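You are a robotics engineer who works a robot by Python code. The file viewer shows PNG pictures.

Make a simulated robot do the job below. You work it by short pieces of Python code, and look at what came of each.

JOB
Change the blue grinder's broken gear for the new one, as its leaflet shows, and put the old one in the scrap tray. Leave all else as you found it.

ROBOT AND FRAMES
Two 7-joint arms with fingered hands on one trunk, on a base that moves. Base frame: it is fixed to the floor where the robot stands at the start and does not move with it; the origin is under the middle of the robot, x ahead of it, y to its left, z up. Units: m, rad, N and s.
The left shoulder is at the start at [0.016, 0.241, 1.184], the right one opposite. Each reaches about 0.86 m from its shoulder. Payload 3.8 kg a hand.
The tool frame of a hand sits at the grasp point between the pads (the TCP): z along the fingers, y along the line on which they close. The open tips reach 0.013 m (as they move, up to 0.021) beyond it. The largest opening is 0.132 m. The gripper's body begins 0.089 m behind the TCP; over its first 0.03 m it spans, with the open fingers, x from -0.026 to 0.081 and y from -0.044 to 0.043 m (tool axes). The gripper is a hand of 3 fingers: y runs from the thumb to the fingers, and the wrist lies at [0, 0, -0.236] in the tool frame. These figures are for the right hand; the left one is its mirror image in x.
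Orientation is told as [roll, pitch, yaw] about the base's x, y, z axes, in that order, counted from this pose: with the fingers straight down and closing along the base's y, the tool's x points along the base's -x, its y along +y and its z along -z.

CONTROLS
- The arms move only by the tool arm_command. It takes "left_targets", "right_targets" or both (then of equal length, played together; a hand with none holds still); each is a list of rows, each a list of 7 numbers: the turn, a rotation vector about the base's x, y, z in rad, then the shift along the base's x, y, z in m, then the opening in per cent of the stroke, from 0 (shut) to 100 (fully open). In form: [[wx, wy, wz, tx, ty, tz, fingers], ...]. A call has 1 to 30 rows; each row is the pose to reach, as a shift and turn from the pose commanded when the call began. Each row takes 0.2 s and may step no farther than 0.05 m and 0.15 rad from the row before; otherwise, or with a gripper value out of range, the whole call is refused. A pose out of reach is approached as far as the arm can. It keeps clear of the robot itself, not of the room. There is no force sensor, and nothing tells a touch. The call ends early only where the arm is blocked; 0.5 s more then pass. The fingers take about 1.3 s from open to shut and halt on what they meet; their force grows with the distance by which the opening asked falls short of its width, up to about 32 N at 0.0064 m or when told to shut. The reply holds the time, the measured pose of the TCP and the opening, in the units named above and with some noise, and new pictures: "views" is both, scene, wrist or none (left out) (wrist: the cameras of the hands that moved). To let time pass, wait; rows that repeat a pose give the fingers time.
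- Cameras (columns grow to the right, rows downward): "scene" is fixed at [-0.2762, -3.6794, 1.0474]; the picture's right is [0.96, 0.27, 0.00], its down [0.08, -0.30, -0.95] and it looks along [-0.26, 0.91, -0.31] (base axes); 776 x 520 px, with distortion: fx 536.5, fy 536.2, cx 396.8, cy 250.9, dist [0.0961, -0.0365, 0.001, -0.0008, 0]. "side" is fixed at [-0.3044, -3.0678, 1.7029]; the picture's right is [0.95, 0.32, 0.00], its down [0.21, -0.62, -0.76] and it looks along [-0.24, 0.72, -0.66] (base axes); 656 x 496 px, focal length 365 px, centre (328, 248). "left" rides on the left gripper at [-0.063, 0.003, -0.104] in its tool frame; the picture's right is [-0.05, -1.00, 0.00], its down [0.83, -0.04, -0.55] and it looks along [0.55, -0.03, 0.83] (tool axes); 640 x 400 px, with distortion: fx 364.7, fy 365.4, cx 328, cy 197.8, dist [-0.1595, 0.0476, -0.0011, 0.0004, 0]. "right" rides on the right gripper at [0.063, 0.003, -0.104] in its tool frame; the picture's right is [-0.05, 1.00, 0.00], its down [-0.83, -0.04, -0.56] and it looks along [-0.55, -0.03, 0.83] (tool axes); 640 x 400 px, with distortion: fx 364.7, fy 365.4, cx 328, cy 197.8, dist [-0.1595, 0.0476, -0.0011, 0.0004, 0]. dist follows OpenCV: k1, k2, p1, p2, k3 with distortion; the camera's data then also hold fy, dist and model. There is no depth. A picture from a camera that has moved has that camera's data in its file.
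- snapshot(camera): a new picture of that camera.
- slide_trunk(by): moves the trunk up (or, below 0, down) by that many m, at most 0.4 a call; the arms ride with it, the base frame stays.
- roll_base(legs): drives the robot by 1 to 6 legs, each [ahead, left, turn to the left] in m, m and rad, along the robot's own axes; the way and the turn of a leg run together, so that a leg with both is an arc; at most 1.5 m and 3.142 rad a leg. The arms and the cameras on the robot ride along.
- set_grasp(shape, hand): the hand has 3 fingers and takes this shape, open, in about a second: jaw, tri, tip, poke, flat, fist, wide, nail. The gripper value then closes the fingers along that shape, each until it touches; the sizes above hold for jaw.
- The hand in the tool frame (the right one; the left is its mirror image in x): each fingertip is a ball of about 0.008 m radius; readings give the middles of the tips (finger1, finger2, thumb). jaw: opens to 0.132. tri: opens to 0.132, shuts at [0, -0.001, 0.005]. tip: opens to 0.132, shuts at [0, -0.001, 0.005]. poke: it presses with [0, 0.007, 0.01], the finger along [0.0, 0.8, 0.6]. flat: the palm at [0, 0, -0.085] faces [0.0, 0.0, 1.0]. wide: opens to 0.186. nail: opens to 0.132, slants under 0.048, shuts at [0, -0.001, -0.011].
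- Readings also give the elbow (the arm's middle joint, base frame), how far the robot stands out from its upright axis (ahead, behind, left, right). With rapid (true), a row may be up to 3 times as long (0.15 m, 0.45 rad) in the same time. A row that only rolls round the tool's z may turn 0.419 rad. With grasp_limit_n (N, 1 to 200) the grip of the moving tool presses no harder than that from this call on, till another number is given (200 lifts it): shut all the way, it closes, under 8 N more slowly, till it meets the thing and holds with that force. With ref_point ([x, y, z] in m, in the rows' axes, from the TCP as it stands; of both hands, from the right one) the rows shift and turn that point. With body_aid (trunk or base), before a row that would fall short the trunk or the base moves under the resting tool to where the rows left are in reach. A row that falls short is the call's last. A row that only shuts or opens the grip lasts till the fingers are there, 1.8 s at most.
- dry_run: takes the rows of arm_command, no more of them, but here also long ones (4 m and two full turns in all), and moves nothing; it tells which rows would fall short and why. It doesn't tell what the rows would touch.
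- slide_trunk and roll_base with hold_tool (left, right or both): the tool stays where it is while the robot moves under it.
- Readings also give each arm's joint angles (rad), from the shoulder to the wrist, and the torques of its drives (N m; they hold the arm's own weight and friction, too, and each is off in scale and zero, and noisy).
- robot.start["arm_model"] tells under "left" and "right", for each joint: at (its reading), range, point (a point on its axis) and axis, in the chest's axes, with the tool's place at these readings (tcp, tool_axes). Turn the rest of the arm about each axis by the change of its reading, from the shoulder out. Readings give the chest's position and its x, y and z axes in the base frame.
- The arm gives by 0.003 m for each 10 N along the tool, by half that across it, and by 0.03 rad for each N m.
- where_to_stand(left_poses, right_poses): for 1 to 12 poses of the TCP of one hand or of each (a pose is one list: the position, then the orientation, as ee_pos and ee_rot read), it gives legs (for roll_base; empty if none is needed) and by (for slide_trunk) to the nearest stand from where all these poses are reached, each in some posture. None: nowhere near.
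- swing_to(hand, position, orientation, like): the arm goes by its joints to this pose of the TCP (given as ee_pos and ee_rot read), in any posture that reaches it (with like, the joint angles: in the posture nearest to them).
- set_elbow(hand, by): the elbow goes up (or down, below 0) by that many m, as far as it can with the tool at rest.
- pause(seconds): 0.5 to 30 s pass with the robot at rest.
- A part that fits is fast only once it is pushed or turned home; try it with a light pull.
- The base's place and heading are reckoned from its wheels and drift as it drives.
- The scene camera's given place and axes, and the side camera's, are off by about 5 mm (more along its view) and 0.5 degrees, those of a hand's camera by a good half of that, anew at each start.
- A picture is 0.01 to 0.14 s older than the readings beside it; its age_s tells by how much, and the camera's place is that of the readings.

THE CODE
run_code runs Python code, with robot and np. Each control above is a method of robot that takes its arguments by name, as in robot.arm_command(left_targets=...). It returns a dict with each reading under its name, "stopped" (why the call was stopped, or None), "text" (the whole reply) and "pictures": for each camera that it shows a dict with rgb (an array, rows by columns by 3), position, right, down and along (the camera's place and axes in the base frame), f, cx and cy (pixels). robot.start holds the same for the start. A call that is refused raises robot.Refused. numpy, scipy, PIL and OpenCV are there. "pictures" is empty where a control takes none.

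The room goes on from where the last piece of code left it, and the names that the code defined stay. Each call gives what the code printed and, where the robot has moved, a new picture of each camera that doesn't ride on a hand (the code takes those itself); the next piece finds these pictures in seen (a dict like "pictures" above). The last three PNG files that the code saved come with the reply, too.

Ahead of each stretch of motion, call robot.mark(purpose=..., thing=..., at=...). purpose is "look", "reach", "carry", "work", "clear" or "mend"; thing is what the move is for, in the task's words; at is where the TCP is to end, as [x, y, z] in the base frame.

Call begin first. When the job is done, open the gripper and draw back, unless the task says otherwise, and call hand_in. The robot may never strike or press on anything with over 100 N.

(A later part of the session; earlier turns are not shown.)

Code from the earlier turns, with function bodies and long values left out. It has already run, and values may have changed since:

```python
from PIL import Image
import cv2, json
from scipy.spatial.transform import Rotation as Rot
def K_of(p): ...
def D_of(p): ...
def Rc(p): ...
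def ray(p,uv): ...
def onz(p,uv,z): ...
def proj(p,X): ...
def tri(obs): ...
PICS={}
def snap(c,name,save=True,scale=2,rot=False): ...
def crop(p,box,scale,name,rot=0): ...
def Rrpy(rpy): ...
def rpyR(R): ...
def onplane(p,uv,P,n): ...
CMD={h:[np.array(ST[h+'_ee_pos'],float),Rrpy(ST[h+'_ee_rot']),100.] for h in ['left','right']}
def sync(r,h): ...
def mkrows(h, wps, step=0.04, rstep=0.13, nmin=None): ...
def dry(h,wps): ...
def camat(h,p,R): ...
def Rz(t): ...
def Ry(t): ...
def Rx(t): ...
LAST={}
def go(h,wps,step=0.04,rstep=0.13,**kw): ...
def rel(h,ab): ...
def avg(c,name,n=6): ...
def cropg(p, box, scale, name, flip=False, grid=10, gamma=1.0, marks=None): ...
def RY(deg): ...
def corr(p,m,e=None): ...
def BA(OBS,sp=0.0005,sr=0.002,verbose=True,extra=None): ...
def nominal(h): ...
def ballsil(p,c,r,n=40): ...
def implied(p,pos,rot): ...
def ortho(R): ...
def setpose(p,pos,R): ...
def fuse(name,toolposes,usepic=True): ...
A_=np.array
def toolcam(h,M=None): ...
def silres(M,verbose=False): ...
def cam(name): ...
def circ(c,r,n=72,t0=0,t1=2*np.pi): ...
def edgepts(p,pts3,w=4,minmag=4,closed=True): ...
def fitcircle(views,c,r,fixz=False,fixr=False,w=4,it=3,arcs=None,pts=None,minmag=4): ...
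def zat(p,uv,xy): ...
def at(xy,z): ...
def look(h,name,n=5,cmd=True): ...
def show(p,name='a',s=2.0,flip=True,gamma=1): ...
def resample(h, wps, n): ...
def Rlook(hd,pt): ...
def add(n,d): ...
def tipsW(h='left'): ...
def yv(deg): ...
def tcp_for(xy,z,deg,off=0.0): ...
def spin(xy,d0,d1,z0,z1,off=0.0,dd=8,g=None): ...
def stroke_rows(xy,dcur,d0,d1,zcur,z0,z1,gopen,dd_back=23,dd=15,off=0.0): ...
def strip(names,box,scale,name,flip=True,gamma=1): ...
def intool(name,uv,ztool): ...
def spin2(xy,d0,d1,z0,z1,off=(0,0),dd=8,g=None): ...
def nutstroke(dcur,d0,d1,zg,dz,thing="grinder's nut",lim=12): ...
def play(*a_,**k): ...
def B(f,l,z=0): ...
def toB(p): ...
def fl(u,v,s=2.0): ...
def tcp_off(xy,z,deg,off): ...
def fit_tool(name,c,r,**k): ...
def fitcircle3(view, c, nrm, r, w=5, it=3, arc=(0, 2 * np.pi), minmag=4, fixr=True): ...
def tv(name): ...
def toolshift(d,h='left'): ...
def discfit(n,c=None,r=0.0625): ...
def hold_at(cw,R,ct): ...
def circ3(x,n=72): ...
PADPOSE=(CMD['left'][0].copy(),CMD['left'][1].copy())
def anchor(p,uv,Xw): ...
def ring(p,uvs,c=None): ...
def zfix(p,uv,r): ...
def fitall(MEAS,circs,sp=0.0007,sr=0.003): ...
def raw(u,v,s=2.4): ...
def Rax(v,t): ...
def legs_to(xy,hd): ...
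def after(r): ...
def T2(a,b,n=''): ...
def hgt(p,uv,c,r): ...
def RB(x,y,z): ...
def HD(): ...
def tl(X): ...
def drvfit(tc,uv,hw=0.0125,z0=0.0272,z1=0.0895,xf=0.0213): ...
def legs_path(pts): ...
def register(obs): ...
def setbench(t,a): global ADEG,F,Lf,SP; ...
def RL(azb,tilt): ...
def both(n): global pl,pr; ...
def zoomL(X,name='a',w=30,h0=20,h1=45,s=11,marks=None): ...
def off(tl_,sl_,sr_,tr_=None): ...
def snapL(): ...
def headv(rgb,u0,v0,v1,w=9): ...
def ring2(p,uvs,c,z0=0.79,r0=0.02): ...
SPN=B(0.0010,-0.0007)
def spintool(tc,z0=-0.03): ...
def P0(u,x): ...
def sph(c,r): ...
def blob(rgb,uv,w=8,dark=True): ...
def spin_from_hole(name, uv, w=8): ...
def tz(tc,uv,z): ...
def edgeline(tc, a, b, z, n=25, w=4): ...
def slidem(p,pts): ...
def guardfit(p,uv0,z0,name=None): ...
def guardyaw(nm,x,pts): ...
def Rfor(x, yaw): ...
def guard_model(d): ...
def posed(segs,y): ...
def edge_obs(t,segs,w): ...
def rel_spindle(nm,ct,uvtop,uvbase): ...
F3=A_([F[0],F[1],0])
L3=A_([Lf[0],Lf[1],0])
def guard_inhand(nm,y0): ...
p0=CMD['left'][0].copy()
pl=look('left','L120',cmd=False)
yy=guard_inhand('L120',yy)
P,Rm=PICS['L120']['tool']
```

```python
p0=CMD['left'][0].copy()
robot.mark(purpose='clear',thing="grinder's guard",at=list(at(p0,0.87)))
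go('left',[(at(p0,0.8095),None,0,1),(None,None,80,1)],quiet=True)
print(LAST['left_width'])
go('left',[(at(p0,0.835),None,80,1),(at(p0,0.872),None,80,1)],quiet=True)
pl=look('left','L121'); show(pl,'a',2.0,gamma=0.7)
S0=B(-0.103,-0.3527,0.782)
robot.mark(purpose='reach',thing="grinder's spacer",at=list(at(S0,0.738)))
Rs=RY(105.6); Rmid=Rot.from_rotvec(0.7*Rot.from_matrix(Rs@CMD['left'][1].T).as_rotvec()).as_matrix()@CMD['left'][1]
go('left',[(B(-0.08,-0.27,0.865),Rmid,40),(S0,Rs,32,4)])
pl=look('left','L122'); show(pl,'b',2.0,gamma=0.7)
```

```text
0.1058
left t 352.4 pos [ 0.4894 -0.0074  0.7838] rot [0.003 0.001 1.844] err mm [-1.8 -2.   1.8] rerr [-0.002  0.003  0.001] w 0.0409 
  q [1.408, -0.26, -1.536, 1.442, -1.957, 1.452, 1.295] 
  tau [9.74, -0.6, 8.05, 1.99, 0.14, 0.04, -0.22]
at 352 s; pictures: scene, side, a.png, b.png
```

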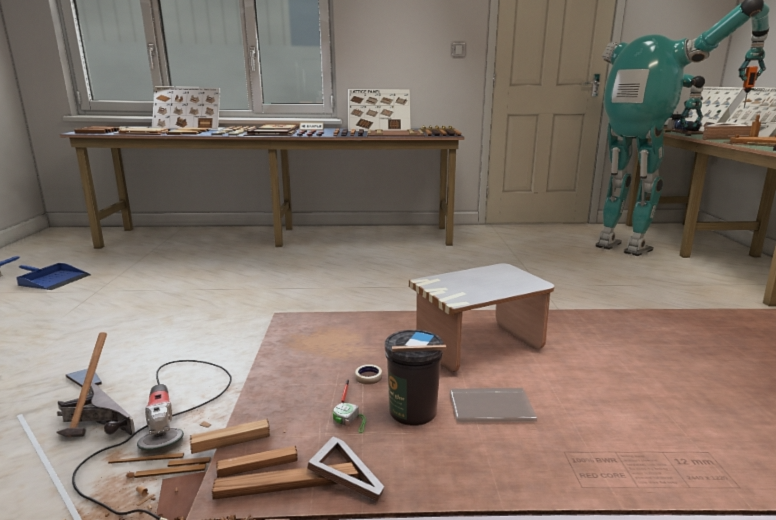

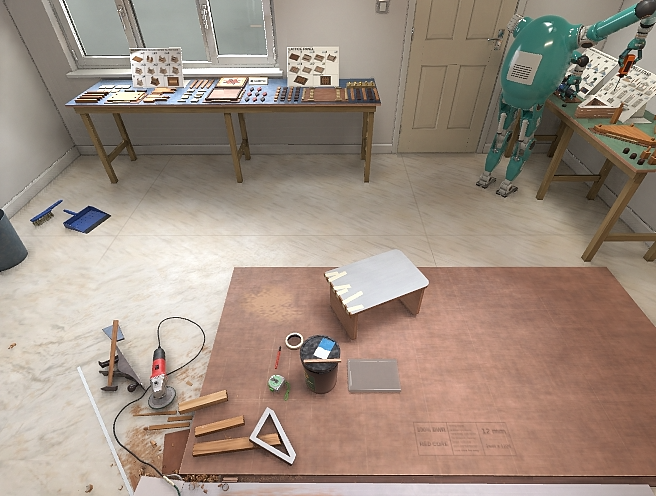

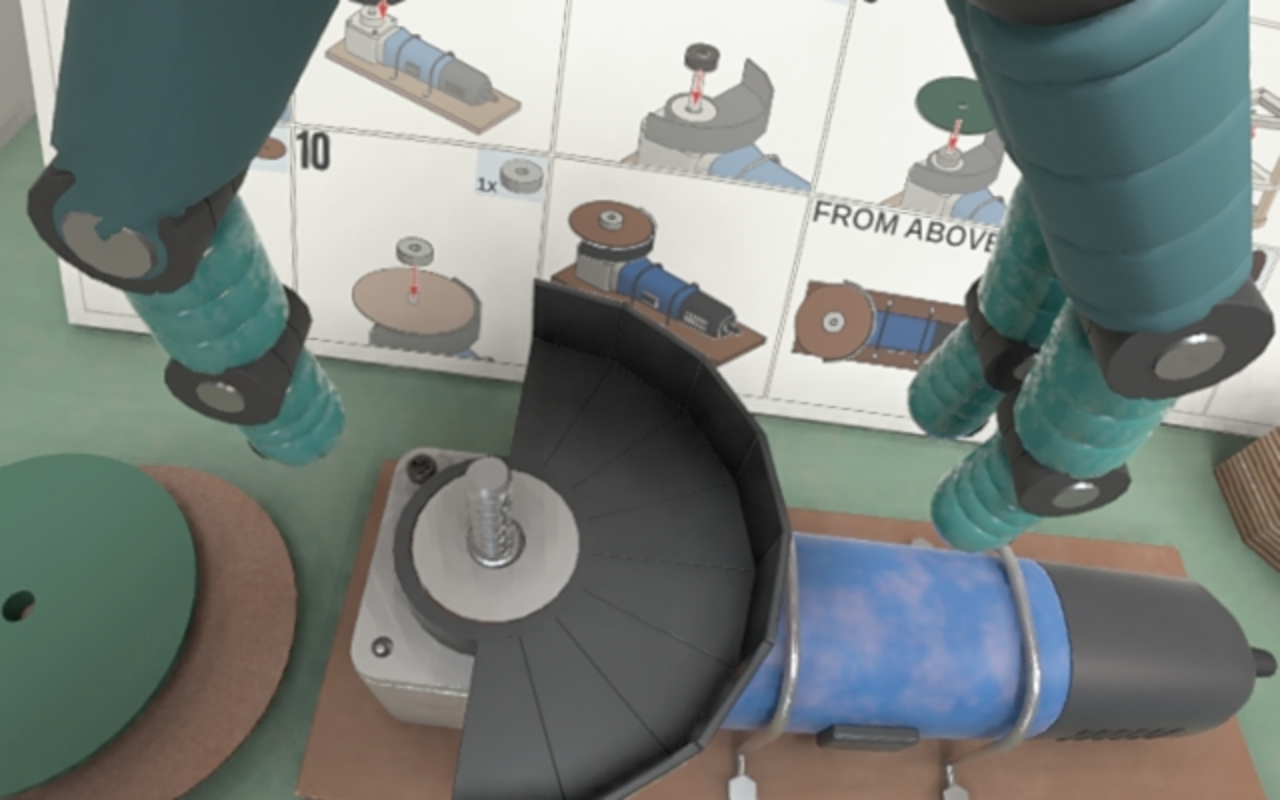

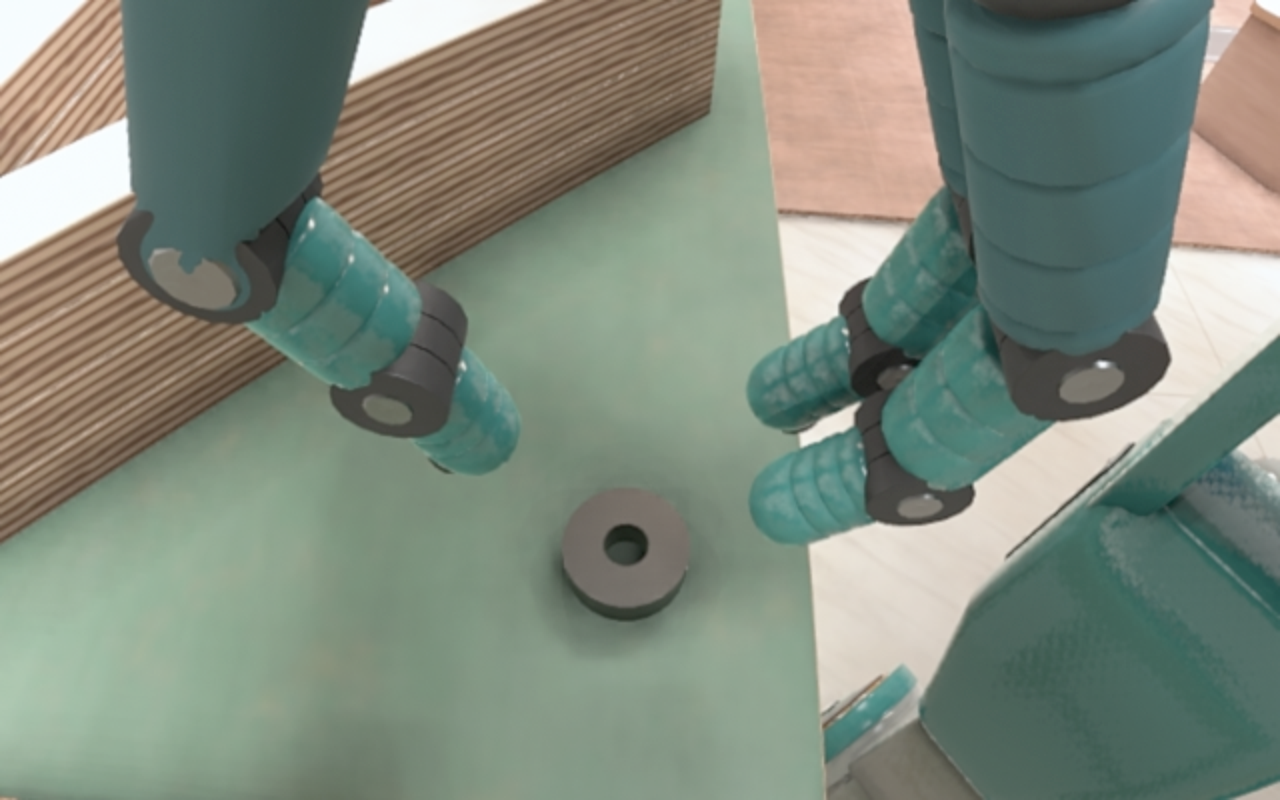

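```python
p=cam('L122'); c,r,e,_=fitcircle([p],onz(p,fl(626,547),0.7325),0.0147,fixz=True,w=3); print(c,toB(c),r,e)
c2,r2,e,_=fitcircle([p],onz(p,fl(626,544),0.7325),0.0052,fixz=True,w=2); print(c2,toB(c2),r2,e)
SPC=c2.copy(); print(PICS['L122']['tool'][0],CMD['left'][0],PICS['L122']['tips'])
for k in range(28,38):
    nm='L%d'%k
    if nm in PICS: print(nm,PICS[nm]['tool'][0],PICS[nm].get('tips'))
ims=[PICS['L%d'%k]['rgb'][::-1,::-1][80:340,150:520] for k in range(30,38) if 'L%d'%k in PICS]
while len(ims)%3: ims.append(np.zeros_like(ims[0]))
M=np.vstack([np.hstack(ims[i:i+3]) for i in range(0,len(ims),3)]); Image.fromarray(cv2.resize((255*(M/255.)**0.7).astype(np.uint8),None,fx=1.4,fy=1.4)).save('a.png')
```

```text
[ 0.49   -0.0051  0.7325] [-0.104  -0.3521  0.7325] 0.014888433245375747 0.05594195624523523
[ 0.49   -0.0051  0.7325] [-0.104  -0.3521  0.7325] 0.005196125355699039 0.022548471077756937
[ 0.4899 -0.0066  0.7836] [ 0.4912 -0.0054  0.782 ] [[-0.0123, 0.0274, 0.0051], [0.0118, 0.0292, 0.0056], [-0.0002, -0.028, 0.0035]]
L28 [0.4639 0.3769 0.8358] [[-0.0112, 0.0546, 0.0049], [0.0122, 0.06, 0.0061], [-0.0007, -0.0644, 0.0046]]
L29 [0.3974 0.5226 0.7659] [[-0.0112, 0.0546, 0.0049], [0.0122, 0.06, 0.0061], [0.0004, -0.0639, 0.0039]]
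L30 [0.4393 0.4423 0.8742] [[-0.0118, 0.0487, 0.0051], [0.0117, 0.0491, 0.0047], [-0.0001, -0.0519, 0.005]]
L31 [0.4699 0.3634 0.8202] [[-0.0128, 0.0186, 0.0054], [0.0131, 0.0169, 0.0054], [0.0004, -0.0214, 0.0041]]
L32 [0.4713 0.363  0.8538] [[-0.0115, 0.0112, 0.0038], [0.0125, 0.0108, 0.0032], [-0.0001, -0.0126, 0.0022]]
L33 [0.4718 0.3631 0.8184] [[-0.0112, 0.0261, 0.0062], [0.012, 0.0282, 0.0054], [-0.0007, -0.023, 0.0054]]
L34 [0.4701 0.3625 0.8283] [[-0.0121, 0.0164, 0.0025], [0.0124, 0.0204, 0.0031], [-0.0006, -0.0133, 0.0026]]
L35 [0.4698 0.3627 0.8199] [[-0.012, 0.0149, 0.0056], [0.0121, 0.016, 0.0052], [-0.0002, -0.0223, 0.0037]]
L36 [0.47   0.3635 0.8293] [[-0.0123, 0.0154, 0.0049], [0.0123, 0.0178, 0.0052], [0.0002, -0.0209, 0.0041]]
L37 [ 0.4881 -0.0014  0.7711] [[-0.0122, 0.0155, 0.0052], [0.0121, 0.0174, 0.0052], [0.0002, -0.0209, 0.0041]]
at 352 s; pictures: a.png
```

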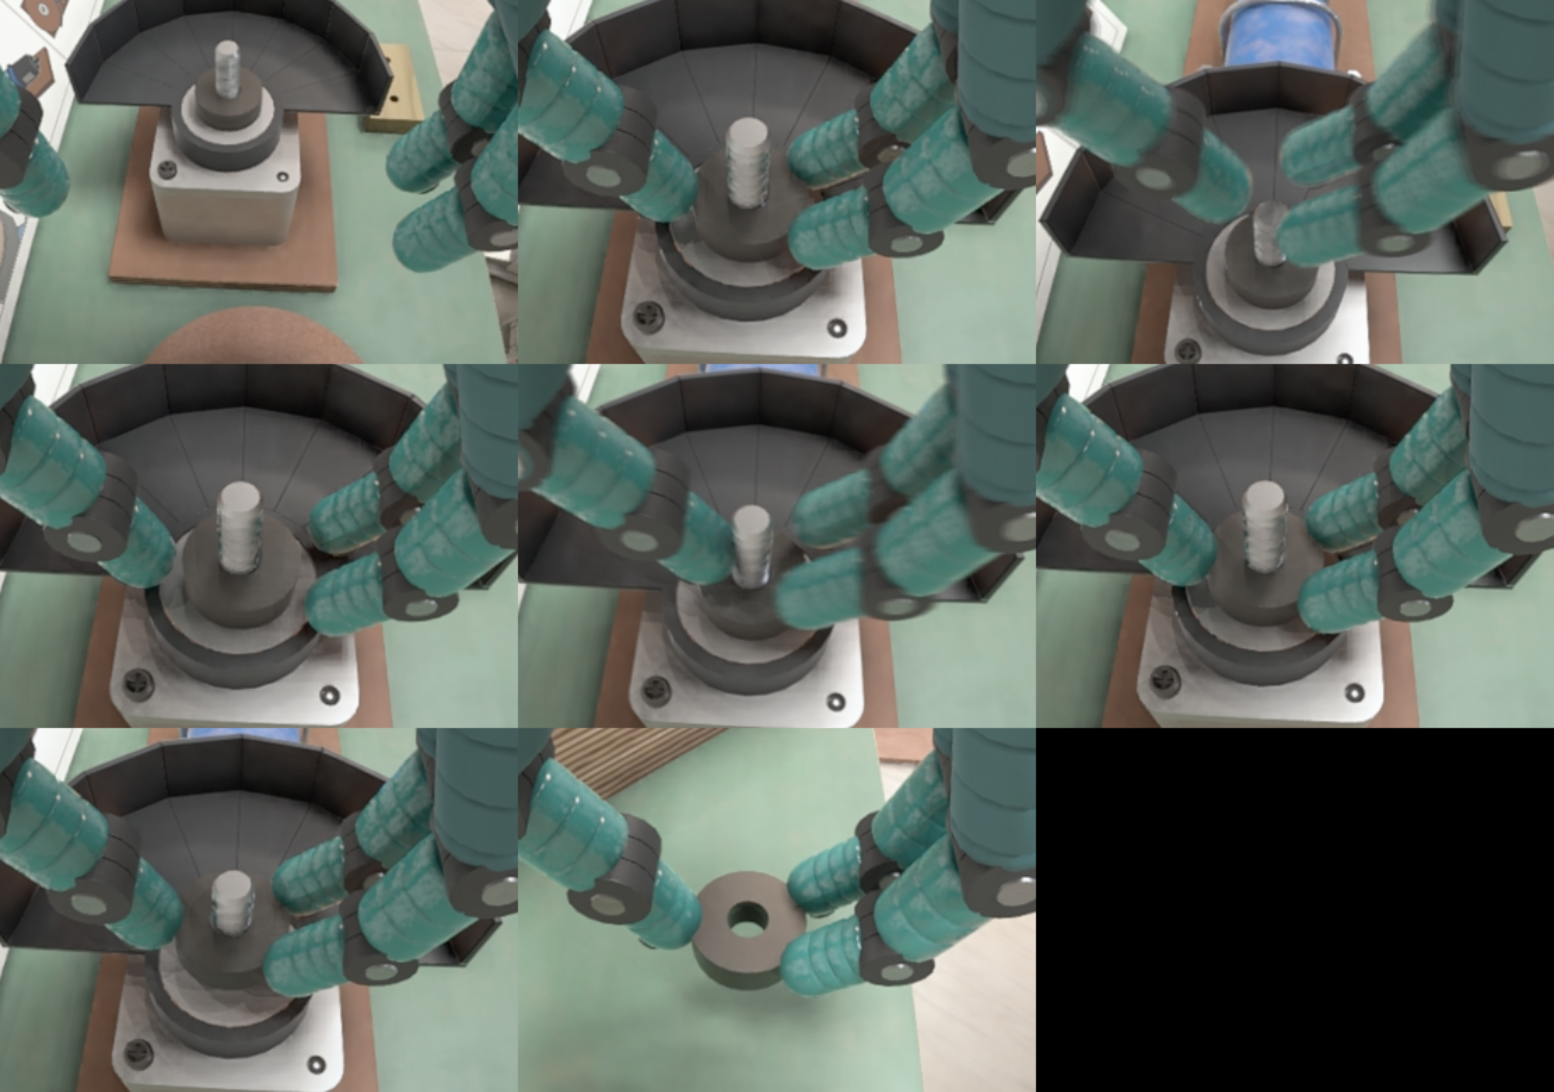

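```python
Pg=at(SPC+[0.0005,0.0005,0],0.7352)
go('left',[(Pg+[0,0,0.012],None,29,2),(Pg,None,29,2)])
go('left',[(None,None,0,1),(None,None,0,3)],grasp_limit_n=9)
print(LAST['left_fingertips'])
pl=look('left','L123',cmd=False); show(pl,'a',2.0,gamma=0.7)
def ring_inhand(nm,uv,z,r_out,r_in):
    t=tv(nm); o,d=ray(t,fl(*uv)); c0=o+d*((z-o[2])/d[2])
    x,res=fitcircle3(t,c0,A_([0,0,1.]),r_out,w=5); c,r,e,_=fitcircle([t],at(x,x[2]),r_in,fixz=True,w=2.5)
    print(nm,'outer',np.round(x,4),round(res,3),'hole',np.round(c,4),round(r,4)); return x,c
xs,cs=ring_inhand('L37',(630,438),0.005,0.0149,0.0052)
```

```text
left t 353.9 pos [ 0.4907 -0.0065  0.7365] rot [0.005 0.003 1.844] err mm [ 0.2 -1.9  1.3] rerr [-0.004  0.004  0.001] w 0.0377 
  q [1.185, -0.29, -1.529, 1.337, -2.157, 1.496, 1.183] 
  tau [8.55, -2.95, 6.47, 3.43, -0.01, -0.06, -0.21]
left t 355.6 pos [ 0.4909 -0.0064  0.7363] rot [0.005 0.003 1.844] err mm [ 0.4 -1.8  1.1] rerr [-0.004  0.004  0.001] w 0.0208 
  q [1.185, -0.29, -1.531, 1.337, -2.157, 1.494, 1.183] 
  tau [8.87, -3.46, 6.4, 3.9, 0.0, -0.04, -0.19]
[[-0.0117, 0.017, 0.0052], [0.0122, 0.017, 0.0056], [0.0007, -0.0204, 0.0041]]
L37 outer [ 0.     -0.0004  0.0038  0.0139 -0.0177  0.0149] 0.033 hole [-0.     -0.0004  0.0038] 0.0053
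at 356 s; pictures: scene, side, a.png
```

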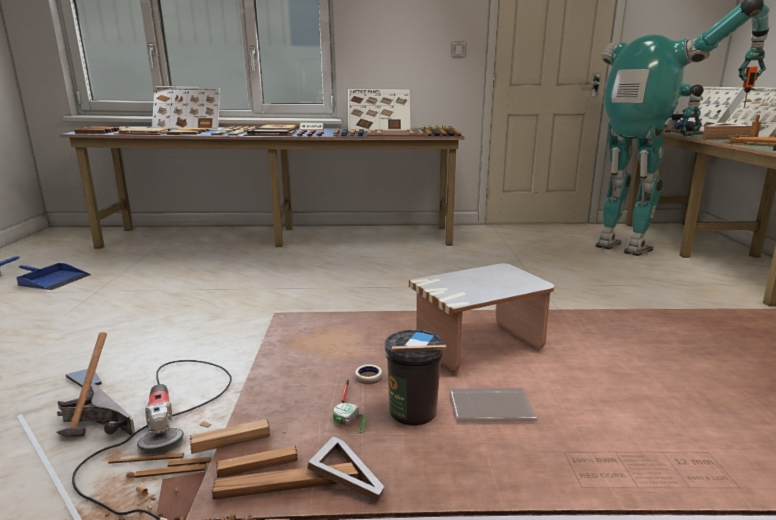

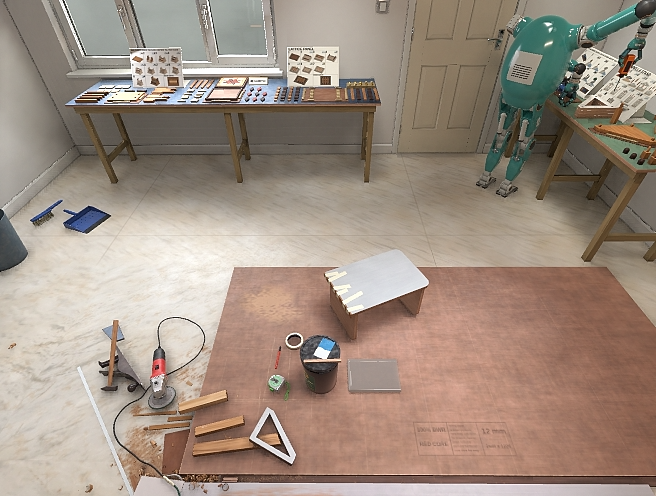

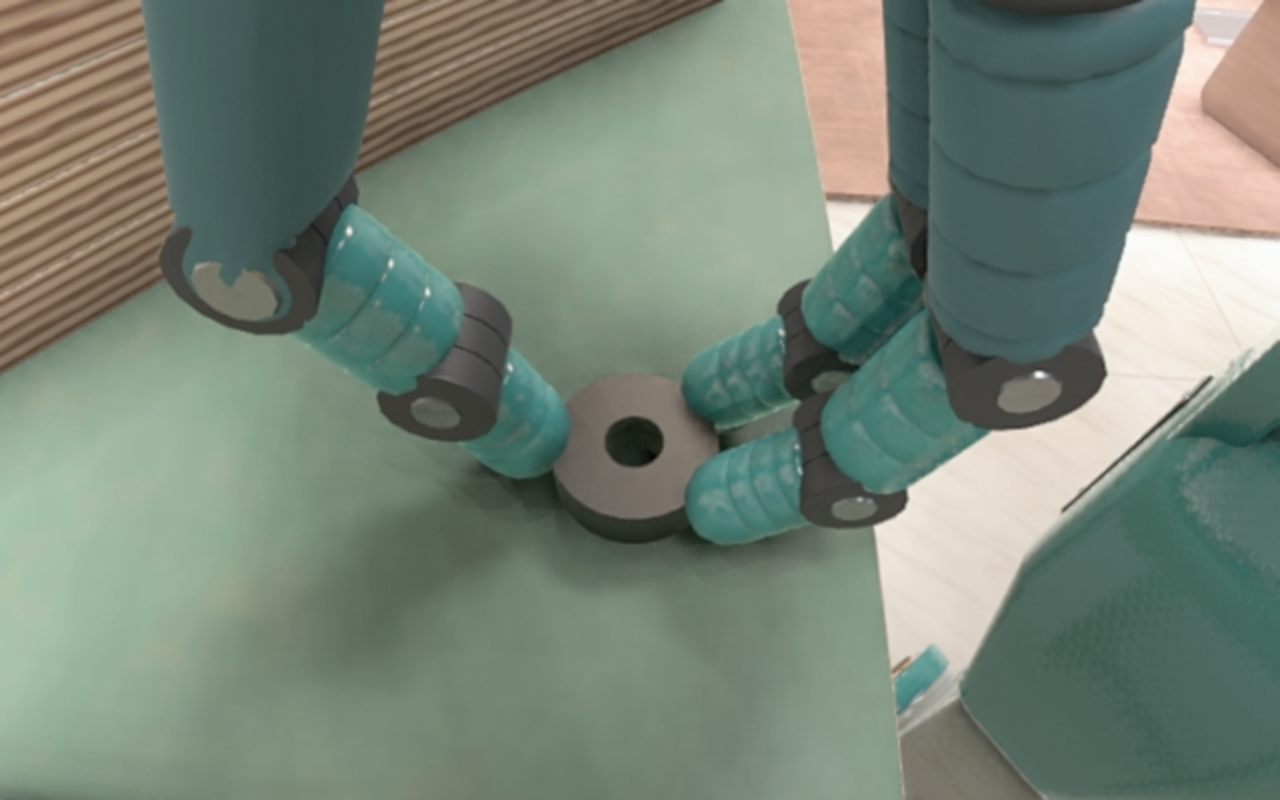

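```python
xs,cs=ring_inhand('L123',(634,443),0.004,0.0149,0.0052)
robot.mark(purpose='carry',thing="grinder's spacer",at=list(at(SPN,0.825)))
p0=CMD['left'][0].copy()
go('left',[(p0+[0,0,0.008],None,0,1),(p0+[0,0,0.016],None,0,1)],quiet=True)
print(LAST['left_width'],LAST['left_fingertips'])
assert LAST['left_width']>0.018
Ph=hold_at(at(SPN,0.8575),CMD['left'][1],cs)+A_([0,0.001,0])
go('left',[(p0+[0,0.005,0.05],None,0,1),(B(-0.075,-0.25,0.845),None,0),(B(-0.02,-0.07,0.872),None,0),(Ph,None,0,3)])
pl=look('left','L124'); show(pl,'a',2.0,gamma=0.7)
xs,cs=ring_inhand('L124',(634,443),0.004,0.0149,0.0052)
```

```text
L123 outer [-0.0012  0.0006  0.0047  0.0105  0.0198  0.0149] 0.043 hole [-0.0012  0.0007  0.0047] 0.0053
0.0206 [[-0.0117, 0.017, 0.0052], [0.0122, 0.0157, 0.0045], [0.0007, -0.0204, 0.0041]]
left t 359.3 pos [0.4971 0.3616 0.8653] rot [0.005 0.005 1.844] err mm [-0.5 -0.1  3.1] rerr [-0.006  0.003  0.001] w 0.0204 
  q [1.381, 0.361, -1.148, 1.311, -1.866, 1.587, 0.461] 
  tau [16.46, 3.91, 7.58, 2.05, -0.05, -0.05, -0.15]
L124 outer [-0.0016  0.0004  0.0044  0.0116  0.1077  0.0149] 0.105 hole [-0.0014  0.0007  0.0044] 0.0051
at 359 s; pictures: scene, side, a.png
```

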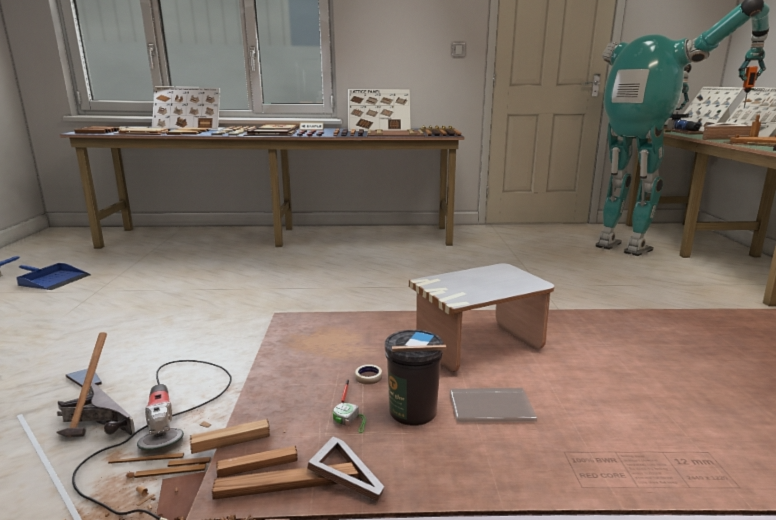

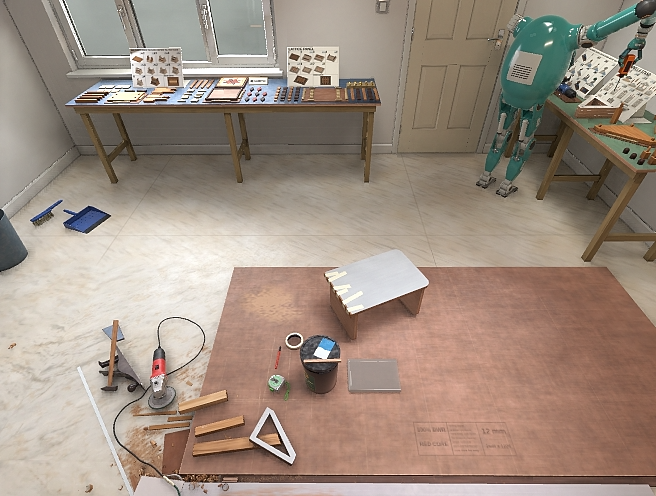

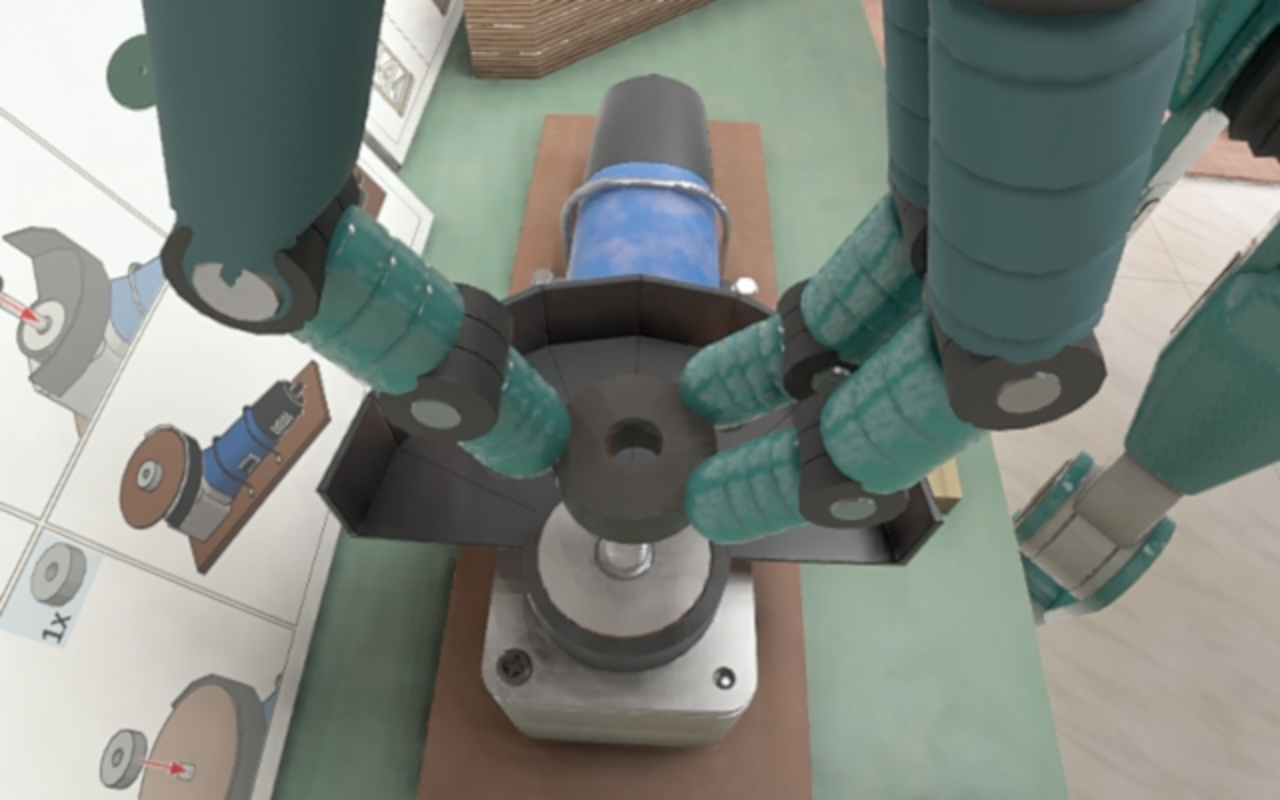

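```python
def boss_vs(nm,ct,uv,arc):
    p=cam(nm); P,Rm=PICS[nm]['tool']; c=P+Rm@ct
    a=[(np.radians(arc[0]),np.radians(arc[1]))]
    c1,r1,e1,E=fitcircle([p],onz(p,fl(*uv),0.804),0.021,fixz=True,w=4,arcs=a)
    c2,r2,e2,E=fitcircle([p],c1,0.021,fixr=True,w=2,arcs=a)
    print(nm,'part',np.round(toB(c),4),'boss(z fixed)',np.round(toB(c1),4),round(r1,5),round(e1,3),'boss(r fixed)',np.round(toB(c2),4),'tcp',P,'cmd',CMD['left'][0]); return c,c1,r1
c,c1,r1=boss_vs('L124',cs,(624,556),(-10,220))
p=cam('L124'); cropg(p,(265,55,385,220),6,'a',flip=True,gamma=0.7,marks=[proj(p,circ(c1,r1,72)),proj(p,circ(c,0.0052,24)),proj(p,circ(at(c1,0.8397),0.0041,24)),proj(p,circ(c1,0.0076,24))])
t=tv('L124'); 
print(toB(SPN if len(SPN)==3 else at(SPN,0)))
```

```text
L124 part [0.0008 0.0005 0.8599] boss(z fixed) [ 0.0025 -0.0015  0.804 ] 0.02088 0.051 boss(r fixed) [ 0.0025 -0.0019  0.803 ] tcp [0.4972 0.3616 0.8642] cmd [0.4976 0.3617 0.8622]
[ 0.001  -0.0007  0.    ]
at 359 s; pictures: a.png
```

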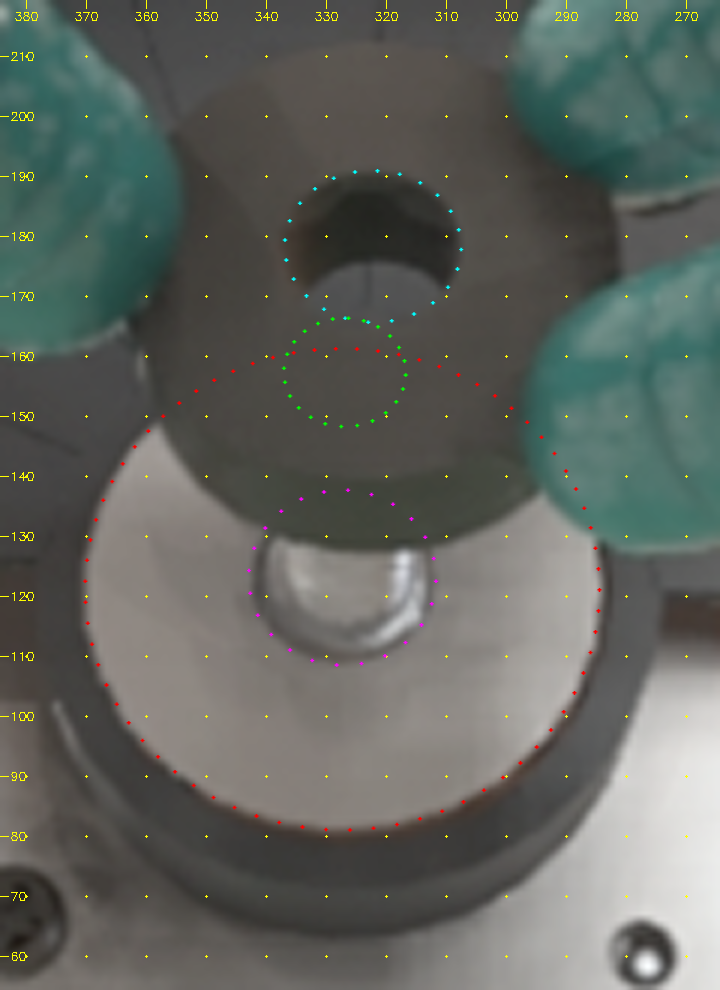

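```python
p1=CMD['left'][0]+0.0016*F3-0.0020*L3+[0,0,-0.0062]
go('left',[(p1,None,0,2),(None,None,0,1)])
pl=look('left','L125')
xs,cs2=ring_inhand('L125',(634,443),0.004,0.0149,0.0052)
c,c1,r1=boss_vs('L125',(cs+cs2)/2,(630,545),(-10,220))
p=cam('L125'); cropg(p,(265,55,385,220),6,'a',flip=True,gamma=0.7,marks=[proj(p,circ(c1,r1,72)),proj(p,circ(c,0.0052,24)),proj(p,circ(at(c1,0.8397),0.0041,24)),proj(p,circ(c1,0.0076,24))])
```

```text
left t 359.9 pos [0.4993 0.3602 0.857 ] rot [0.005 0.001 1.844] err mm [-0.4  0.   1. ] rerr [-0.002  0.005  0.001] w 0.0204 
  q [1.374, 0.347, -1.157, 1.295, -1.876, 1.573, 0.461] 
  tau [15.86, 4.07, 7.65, 1.94, -0.05, -0.01, -0.18]
L125 outer [-0.0012  0.0006  0.0051  0.008   0.0637  0.0149] 0.088 hole [-0.0012  0.0008  0.0051] 0.0052
L125 part [ 0.0026 -0.0015  0.8522] boss(z fixed) [ 0.0021 -0.0007  0.804 ] 0.02098 0.054 boss(r fixed) [ 0.0021 -0.0008  0.8039] tcp [0.4995 0.3603 0.8569] cmd [0.4997 0.3602 0.856 ]
at 360 s; pictures: scene, side, a.png
```

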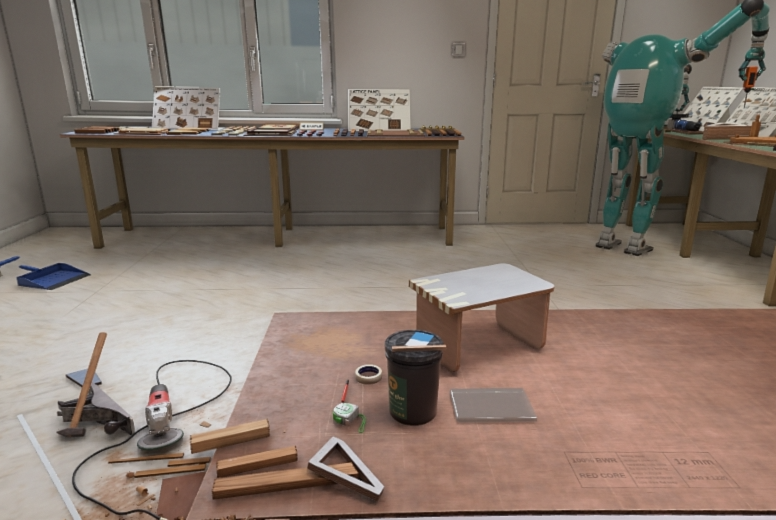

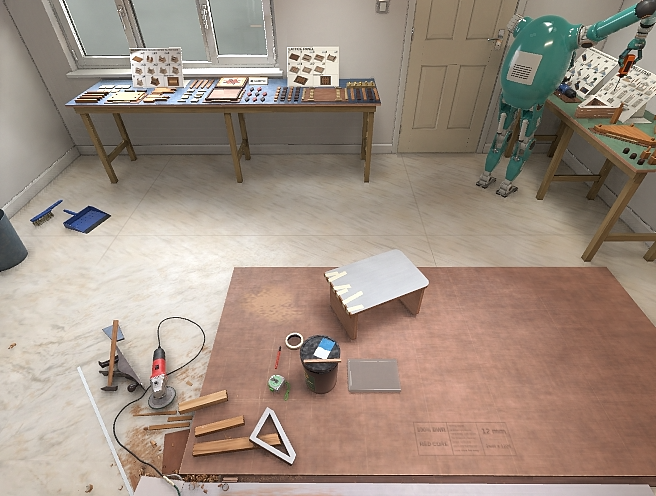

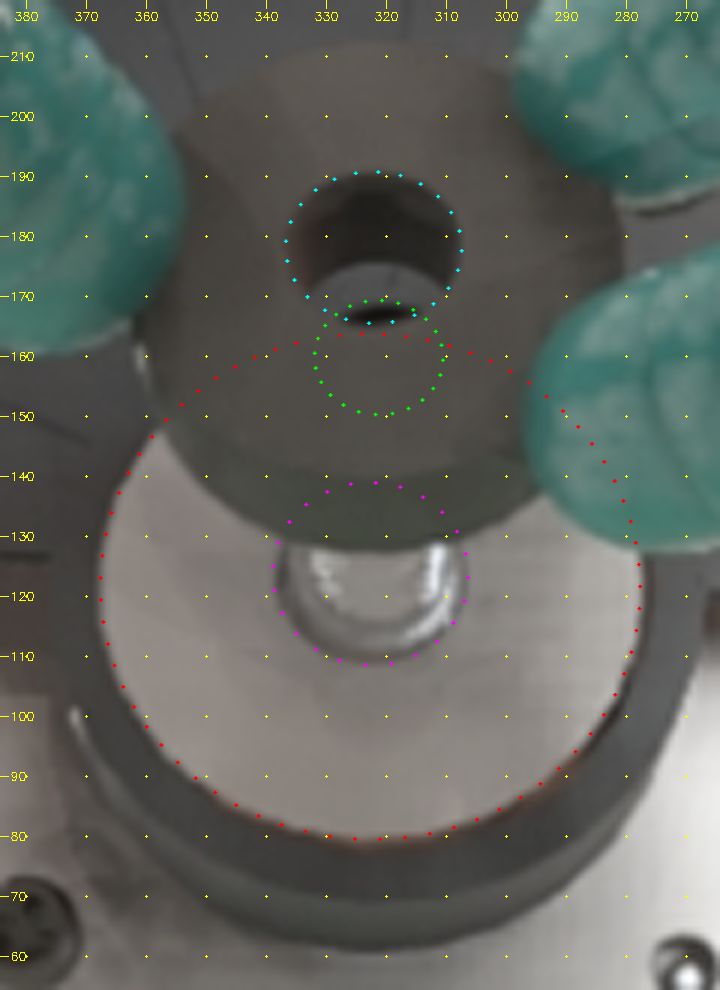

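```python
p1=CMD['left'][0]-0.0003*F3+0.0005*L3
go('left',[(p1+[0,0,-0.002],None,0,1),(p1+[0,0,-0.008],None,0,3)])
pl=look('left','L126',cmd=False)
xs,cs3=ring_inhand('L126',(634,443),0.004,0.0149,0.0052)
c,c1,r1=boss_vs('L126',cs3,(630,535),(-10,220))
p=cam('L126'); cropg(p,(265,55,385,220),6,'a',flip=True,gamma=0.7,marks=[proj(p,circ(c1,r1,72)),proj(p,circ(c,0.0052,24)),proj(p,circ(at(c1,0.8397),0.0041,24))])
```

```text
left t 361.0 pos [0.4981 0.3599 0.8495] rot [0.005 0.001 1.844] err mm [-1.2 -0.7  1.5] rerr [-0.002  0.005  0.001] w 0.0203 
  q [1.365, 0.342, -1.166, 1.288, -1.885, 1.56, 0.457] 
  tau [15.29, 2.71, 7.63, 2.55, 0.43, -0.29, -0.17]
L126 outer [-0.0015  0.0006  0.0046 -0.0325  0.0504  0.0149] 0.102 hole [-0.0017  0.0007  0.0046] 0.0052
L126 part [ 0.0011 -0.0011  0.8457] boss(z fixed) [ 0.0011 -0.0013  0.804 ] 0.02109 0.052 boss(r fixed) [ 0.0011 -0.001   0.8047] tcp [0.498  0.3598 0.8502] cmd [0.4993 0.3606 0.848 ]
at 361 s; pictures: scene, side, a.png
```

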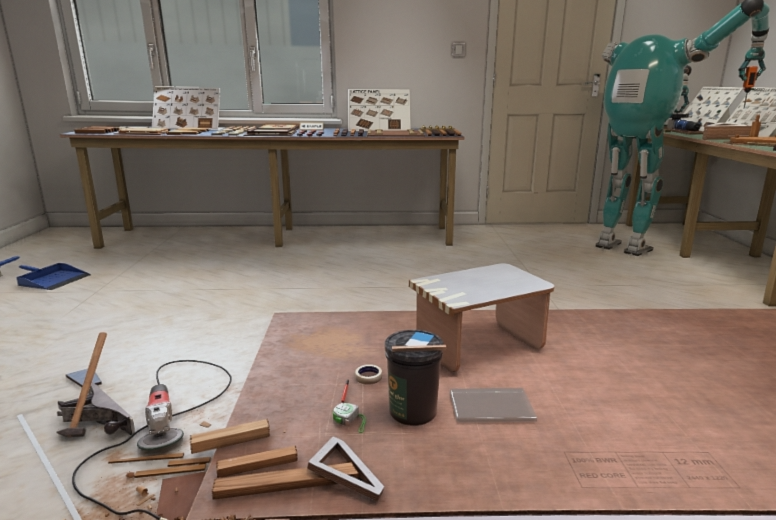

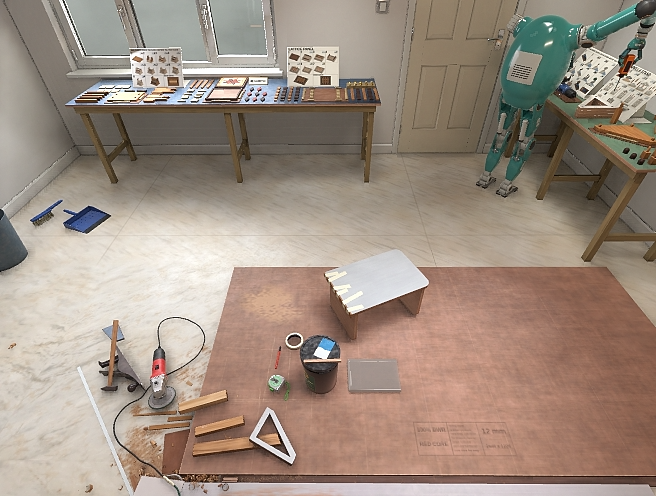

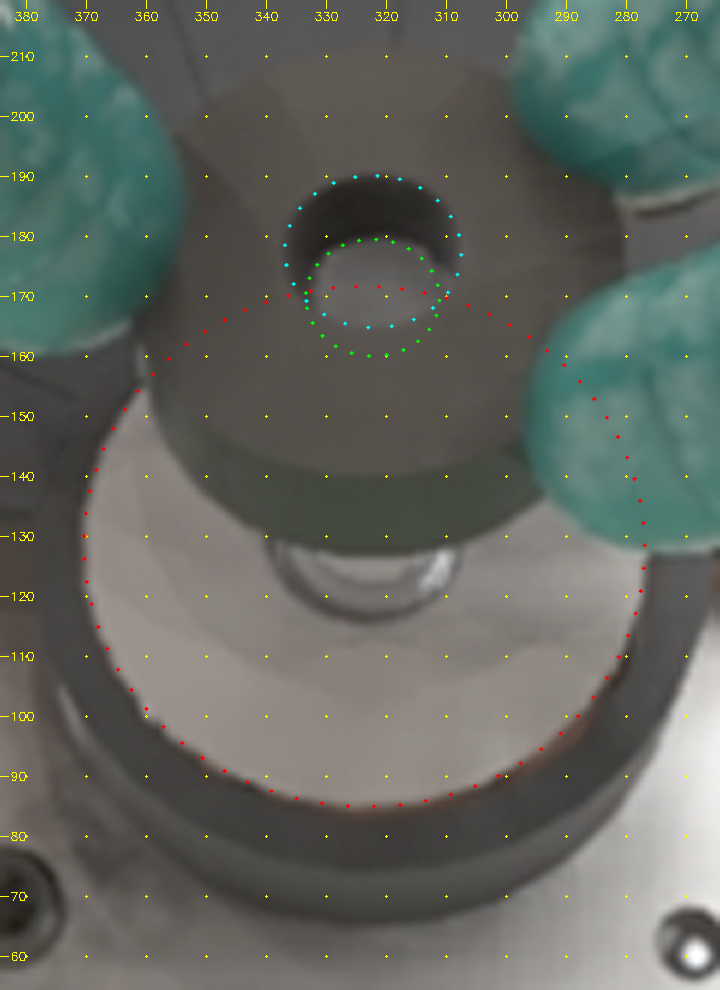

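```python
p1=CMD['left'][0]-0.0003*F3
go('left',[(at(p1,0.828),None,0,3),(at(p1,0.8192),None,0,3)])
robot.mark(purpose='clear',thing="grinder's spacer",at=list(at(p1,0.865)))
go('left',[(None,None,34,1)],quiet=True)
pl=look('left','L127',cmd=False); show(pl,'a',2.0,gamma=0.7)
print(PADPOSE)
for k in range(20,31):
    nm='L%d'%k
    if nm in PICS: print(nm,PICS[nm]['tool'][0],PICS[nm].get('tips'))
ims=[PICS['L%d'%k]['rgb'][::-1,::-1] for k in (24,25,26,27,28,29) if 'L%d'%k in PICS]
M=np.vstack([np.hstack(ims[i:i+2]) for i in range(0,len(ims),2)]); Image.fromarray(cv2.resize((255*(M/255.)**0.8).astype(np.uint8),None,fx=1.1,fy=1.1)).save('b.png')
```

```text
left t 362.6 pos [0.4994 0.3593 0.8207] rot [0.003 0.001 1.844] err mm [ 0.4 -1.2  1.5] rerr [-0.002  0.003  0.001] w 0.0204 
  q [1.332, 0.319, -1.194, 1.243, -1.913, 1.511, 0.436] 
  tau [14.24, 1.99, 6.77, 3.45, 0.62, -0.5, -0.14]
(array([0.3991, 0.5228, 0.7375]), array([[ 0.2232, -0.9744, -0.028 ],
       [-0.9668, -0.225 ,  0.1215],
       [-0.1247,  0.    , -0.9922]]))
L20 [0.4645 0.383  0.8321] [[-0.012, 0.074, 0.0053], [0.0118, 0.0741, 0.005], [-0.0001, -0.076, 0.003]]
L21 [0.4644 0.377  0.8293] [[-0.0126, 0.0618, 0.0049], [0.0117, 0.0657, 0.0046], [0.0004, -0.0706, 0.0043]]
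L22 [0.465  0.3776 0.8366] [[-0.0126, 0.0618, 0.0049], [0.0117, 0.065, 0.0045], [-0.0008, -0.0694, 0.0044]]
L23 [0.4652 0.3776 0.8368] [[-0.0126, 0.0618, 0.0049], [0.0117, 0.065, 0.0045], [-0.0008, -0.0694, 0.0044]]
L24 [0.4644 0.3774 0.8425] [[-0.0126, 0.0618, 0.0049], [0.0117, 0.065, 0.0045], [-0.0008, -0.0694, 0.0044]]
L25 [0.4067 0.4998 0.752 ] [[-0.0122, 0.0568, 0.0049], [0.0115, 0.0653, 0.0042], [-0.0006, -0.0671, 0.0042]]
L26 [0.4261 0.4827 0.8227] [[-0.0121, 0.0736, 0.0056], [0.012, 0.0737, 0.0046], [-0.0001, -0.0753, 0.0048]]
L27 [0.4643 0.3765 0.827 ] [[-0.0114, 0.0563, 0.005], [0.012, 0.0618, 0.0052], [-0.0004, -0.0675, 0.0038]]
L28 [0.4639 0.3769 0.8358] [[-0.0112, 0.0546, 0.0049], [0.0122, 0.06, 0.0061], [-0.0007, -0.0644, 0.0046]]
L29 [0.3974 0.5226 0.7659] [[-0.0112, 0.0546, 0.0049], [0.0122, 0.06, 0.0061], [0.0004, -0.0639, 0.0039]]
L30 [0.4393 0.4423 0.8742] [[-0.0118, 0.0487, 0.0051], [0.0117, 0.0491, 0.0047], [-0.0001, -0.0519, 0.005]]
at 364 s; pictures: scene, side, a.png, b.png
```

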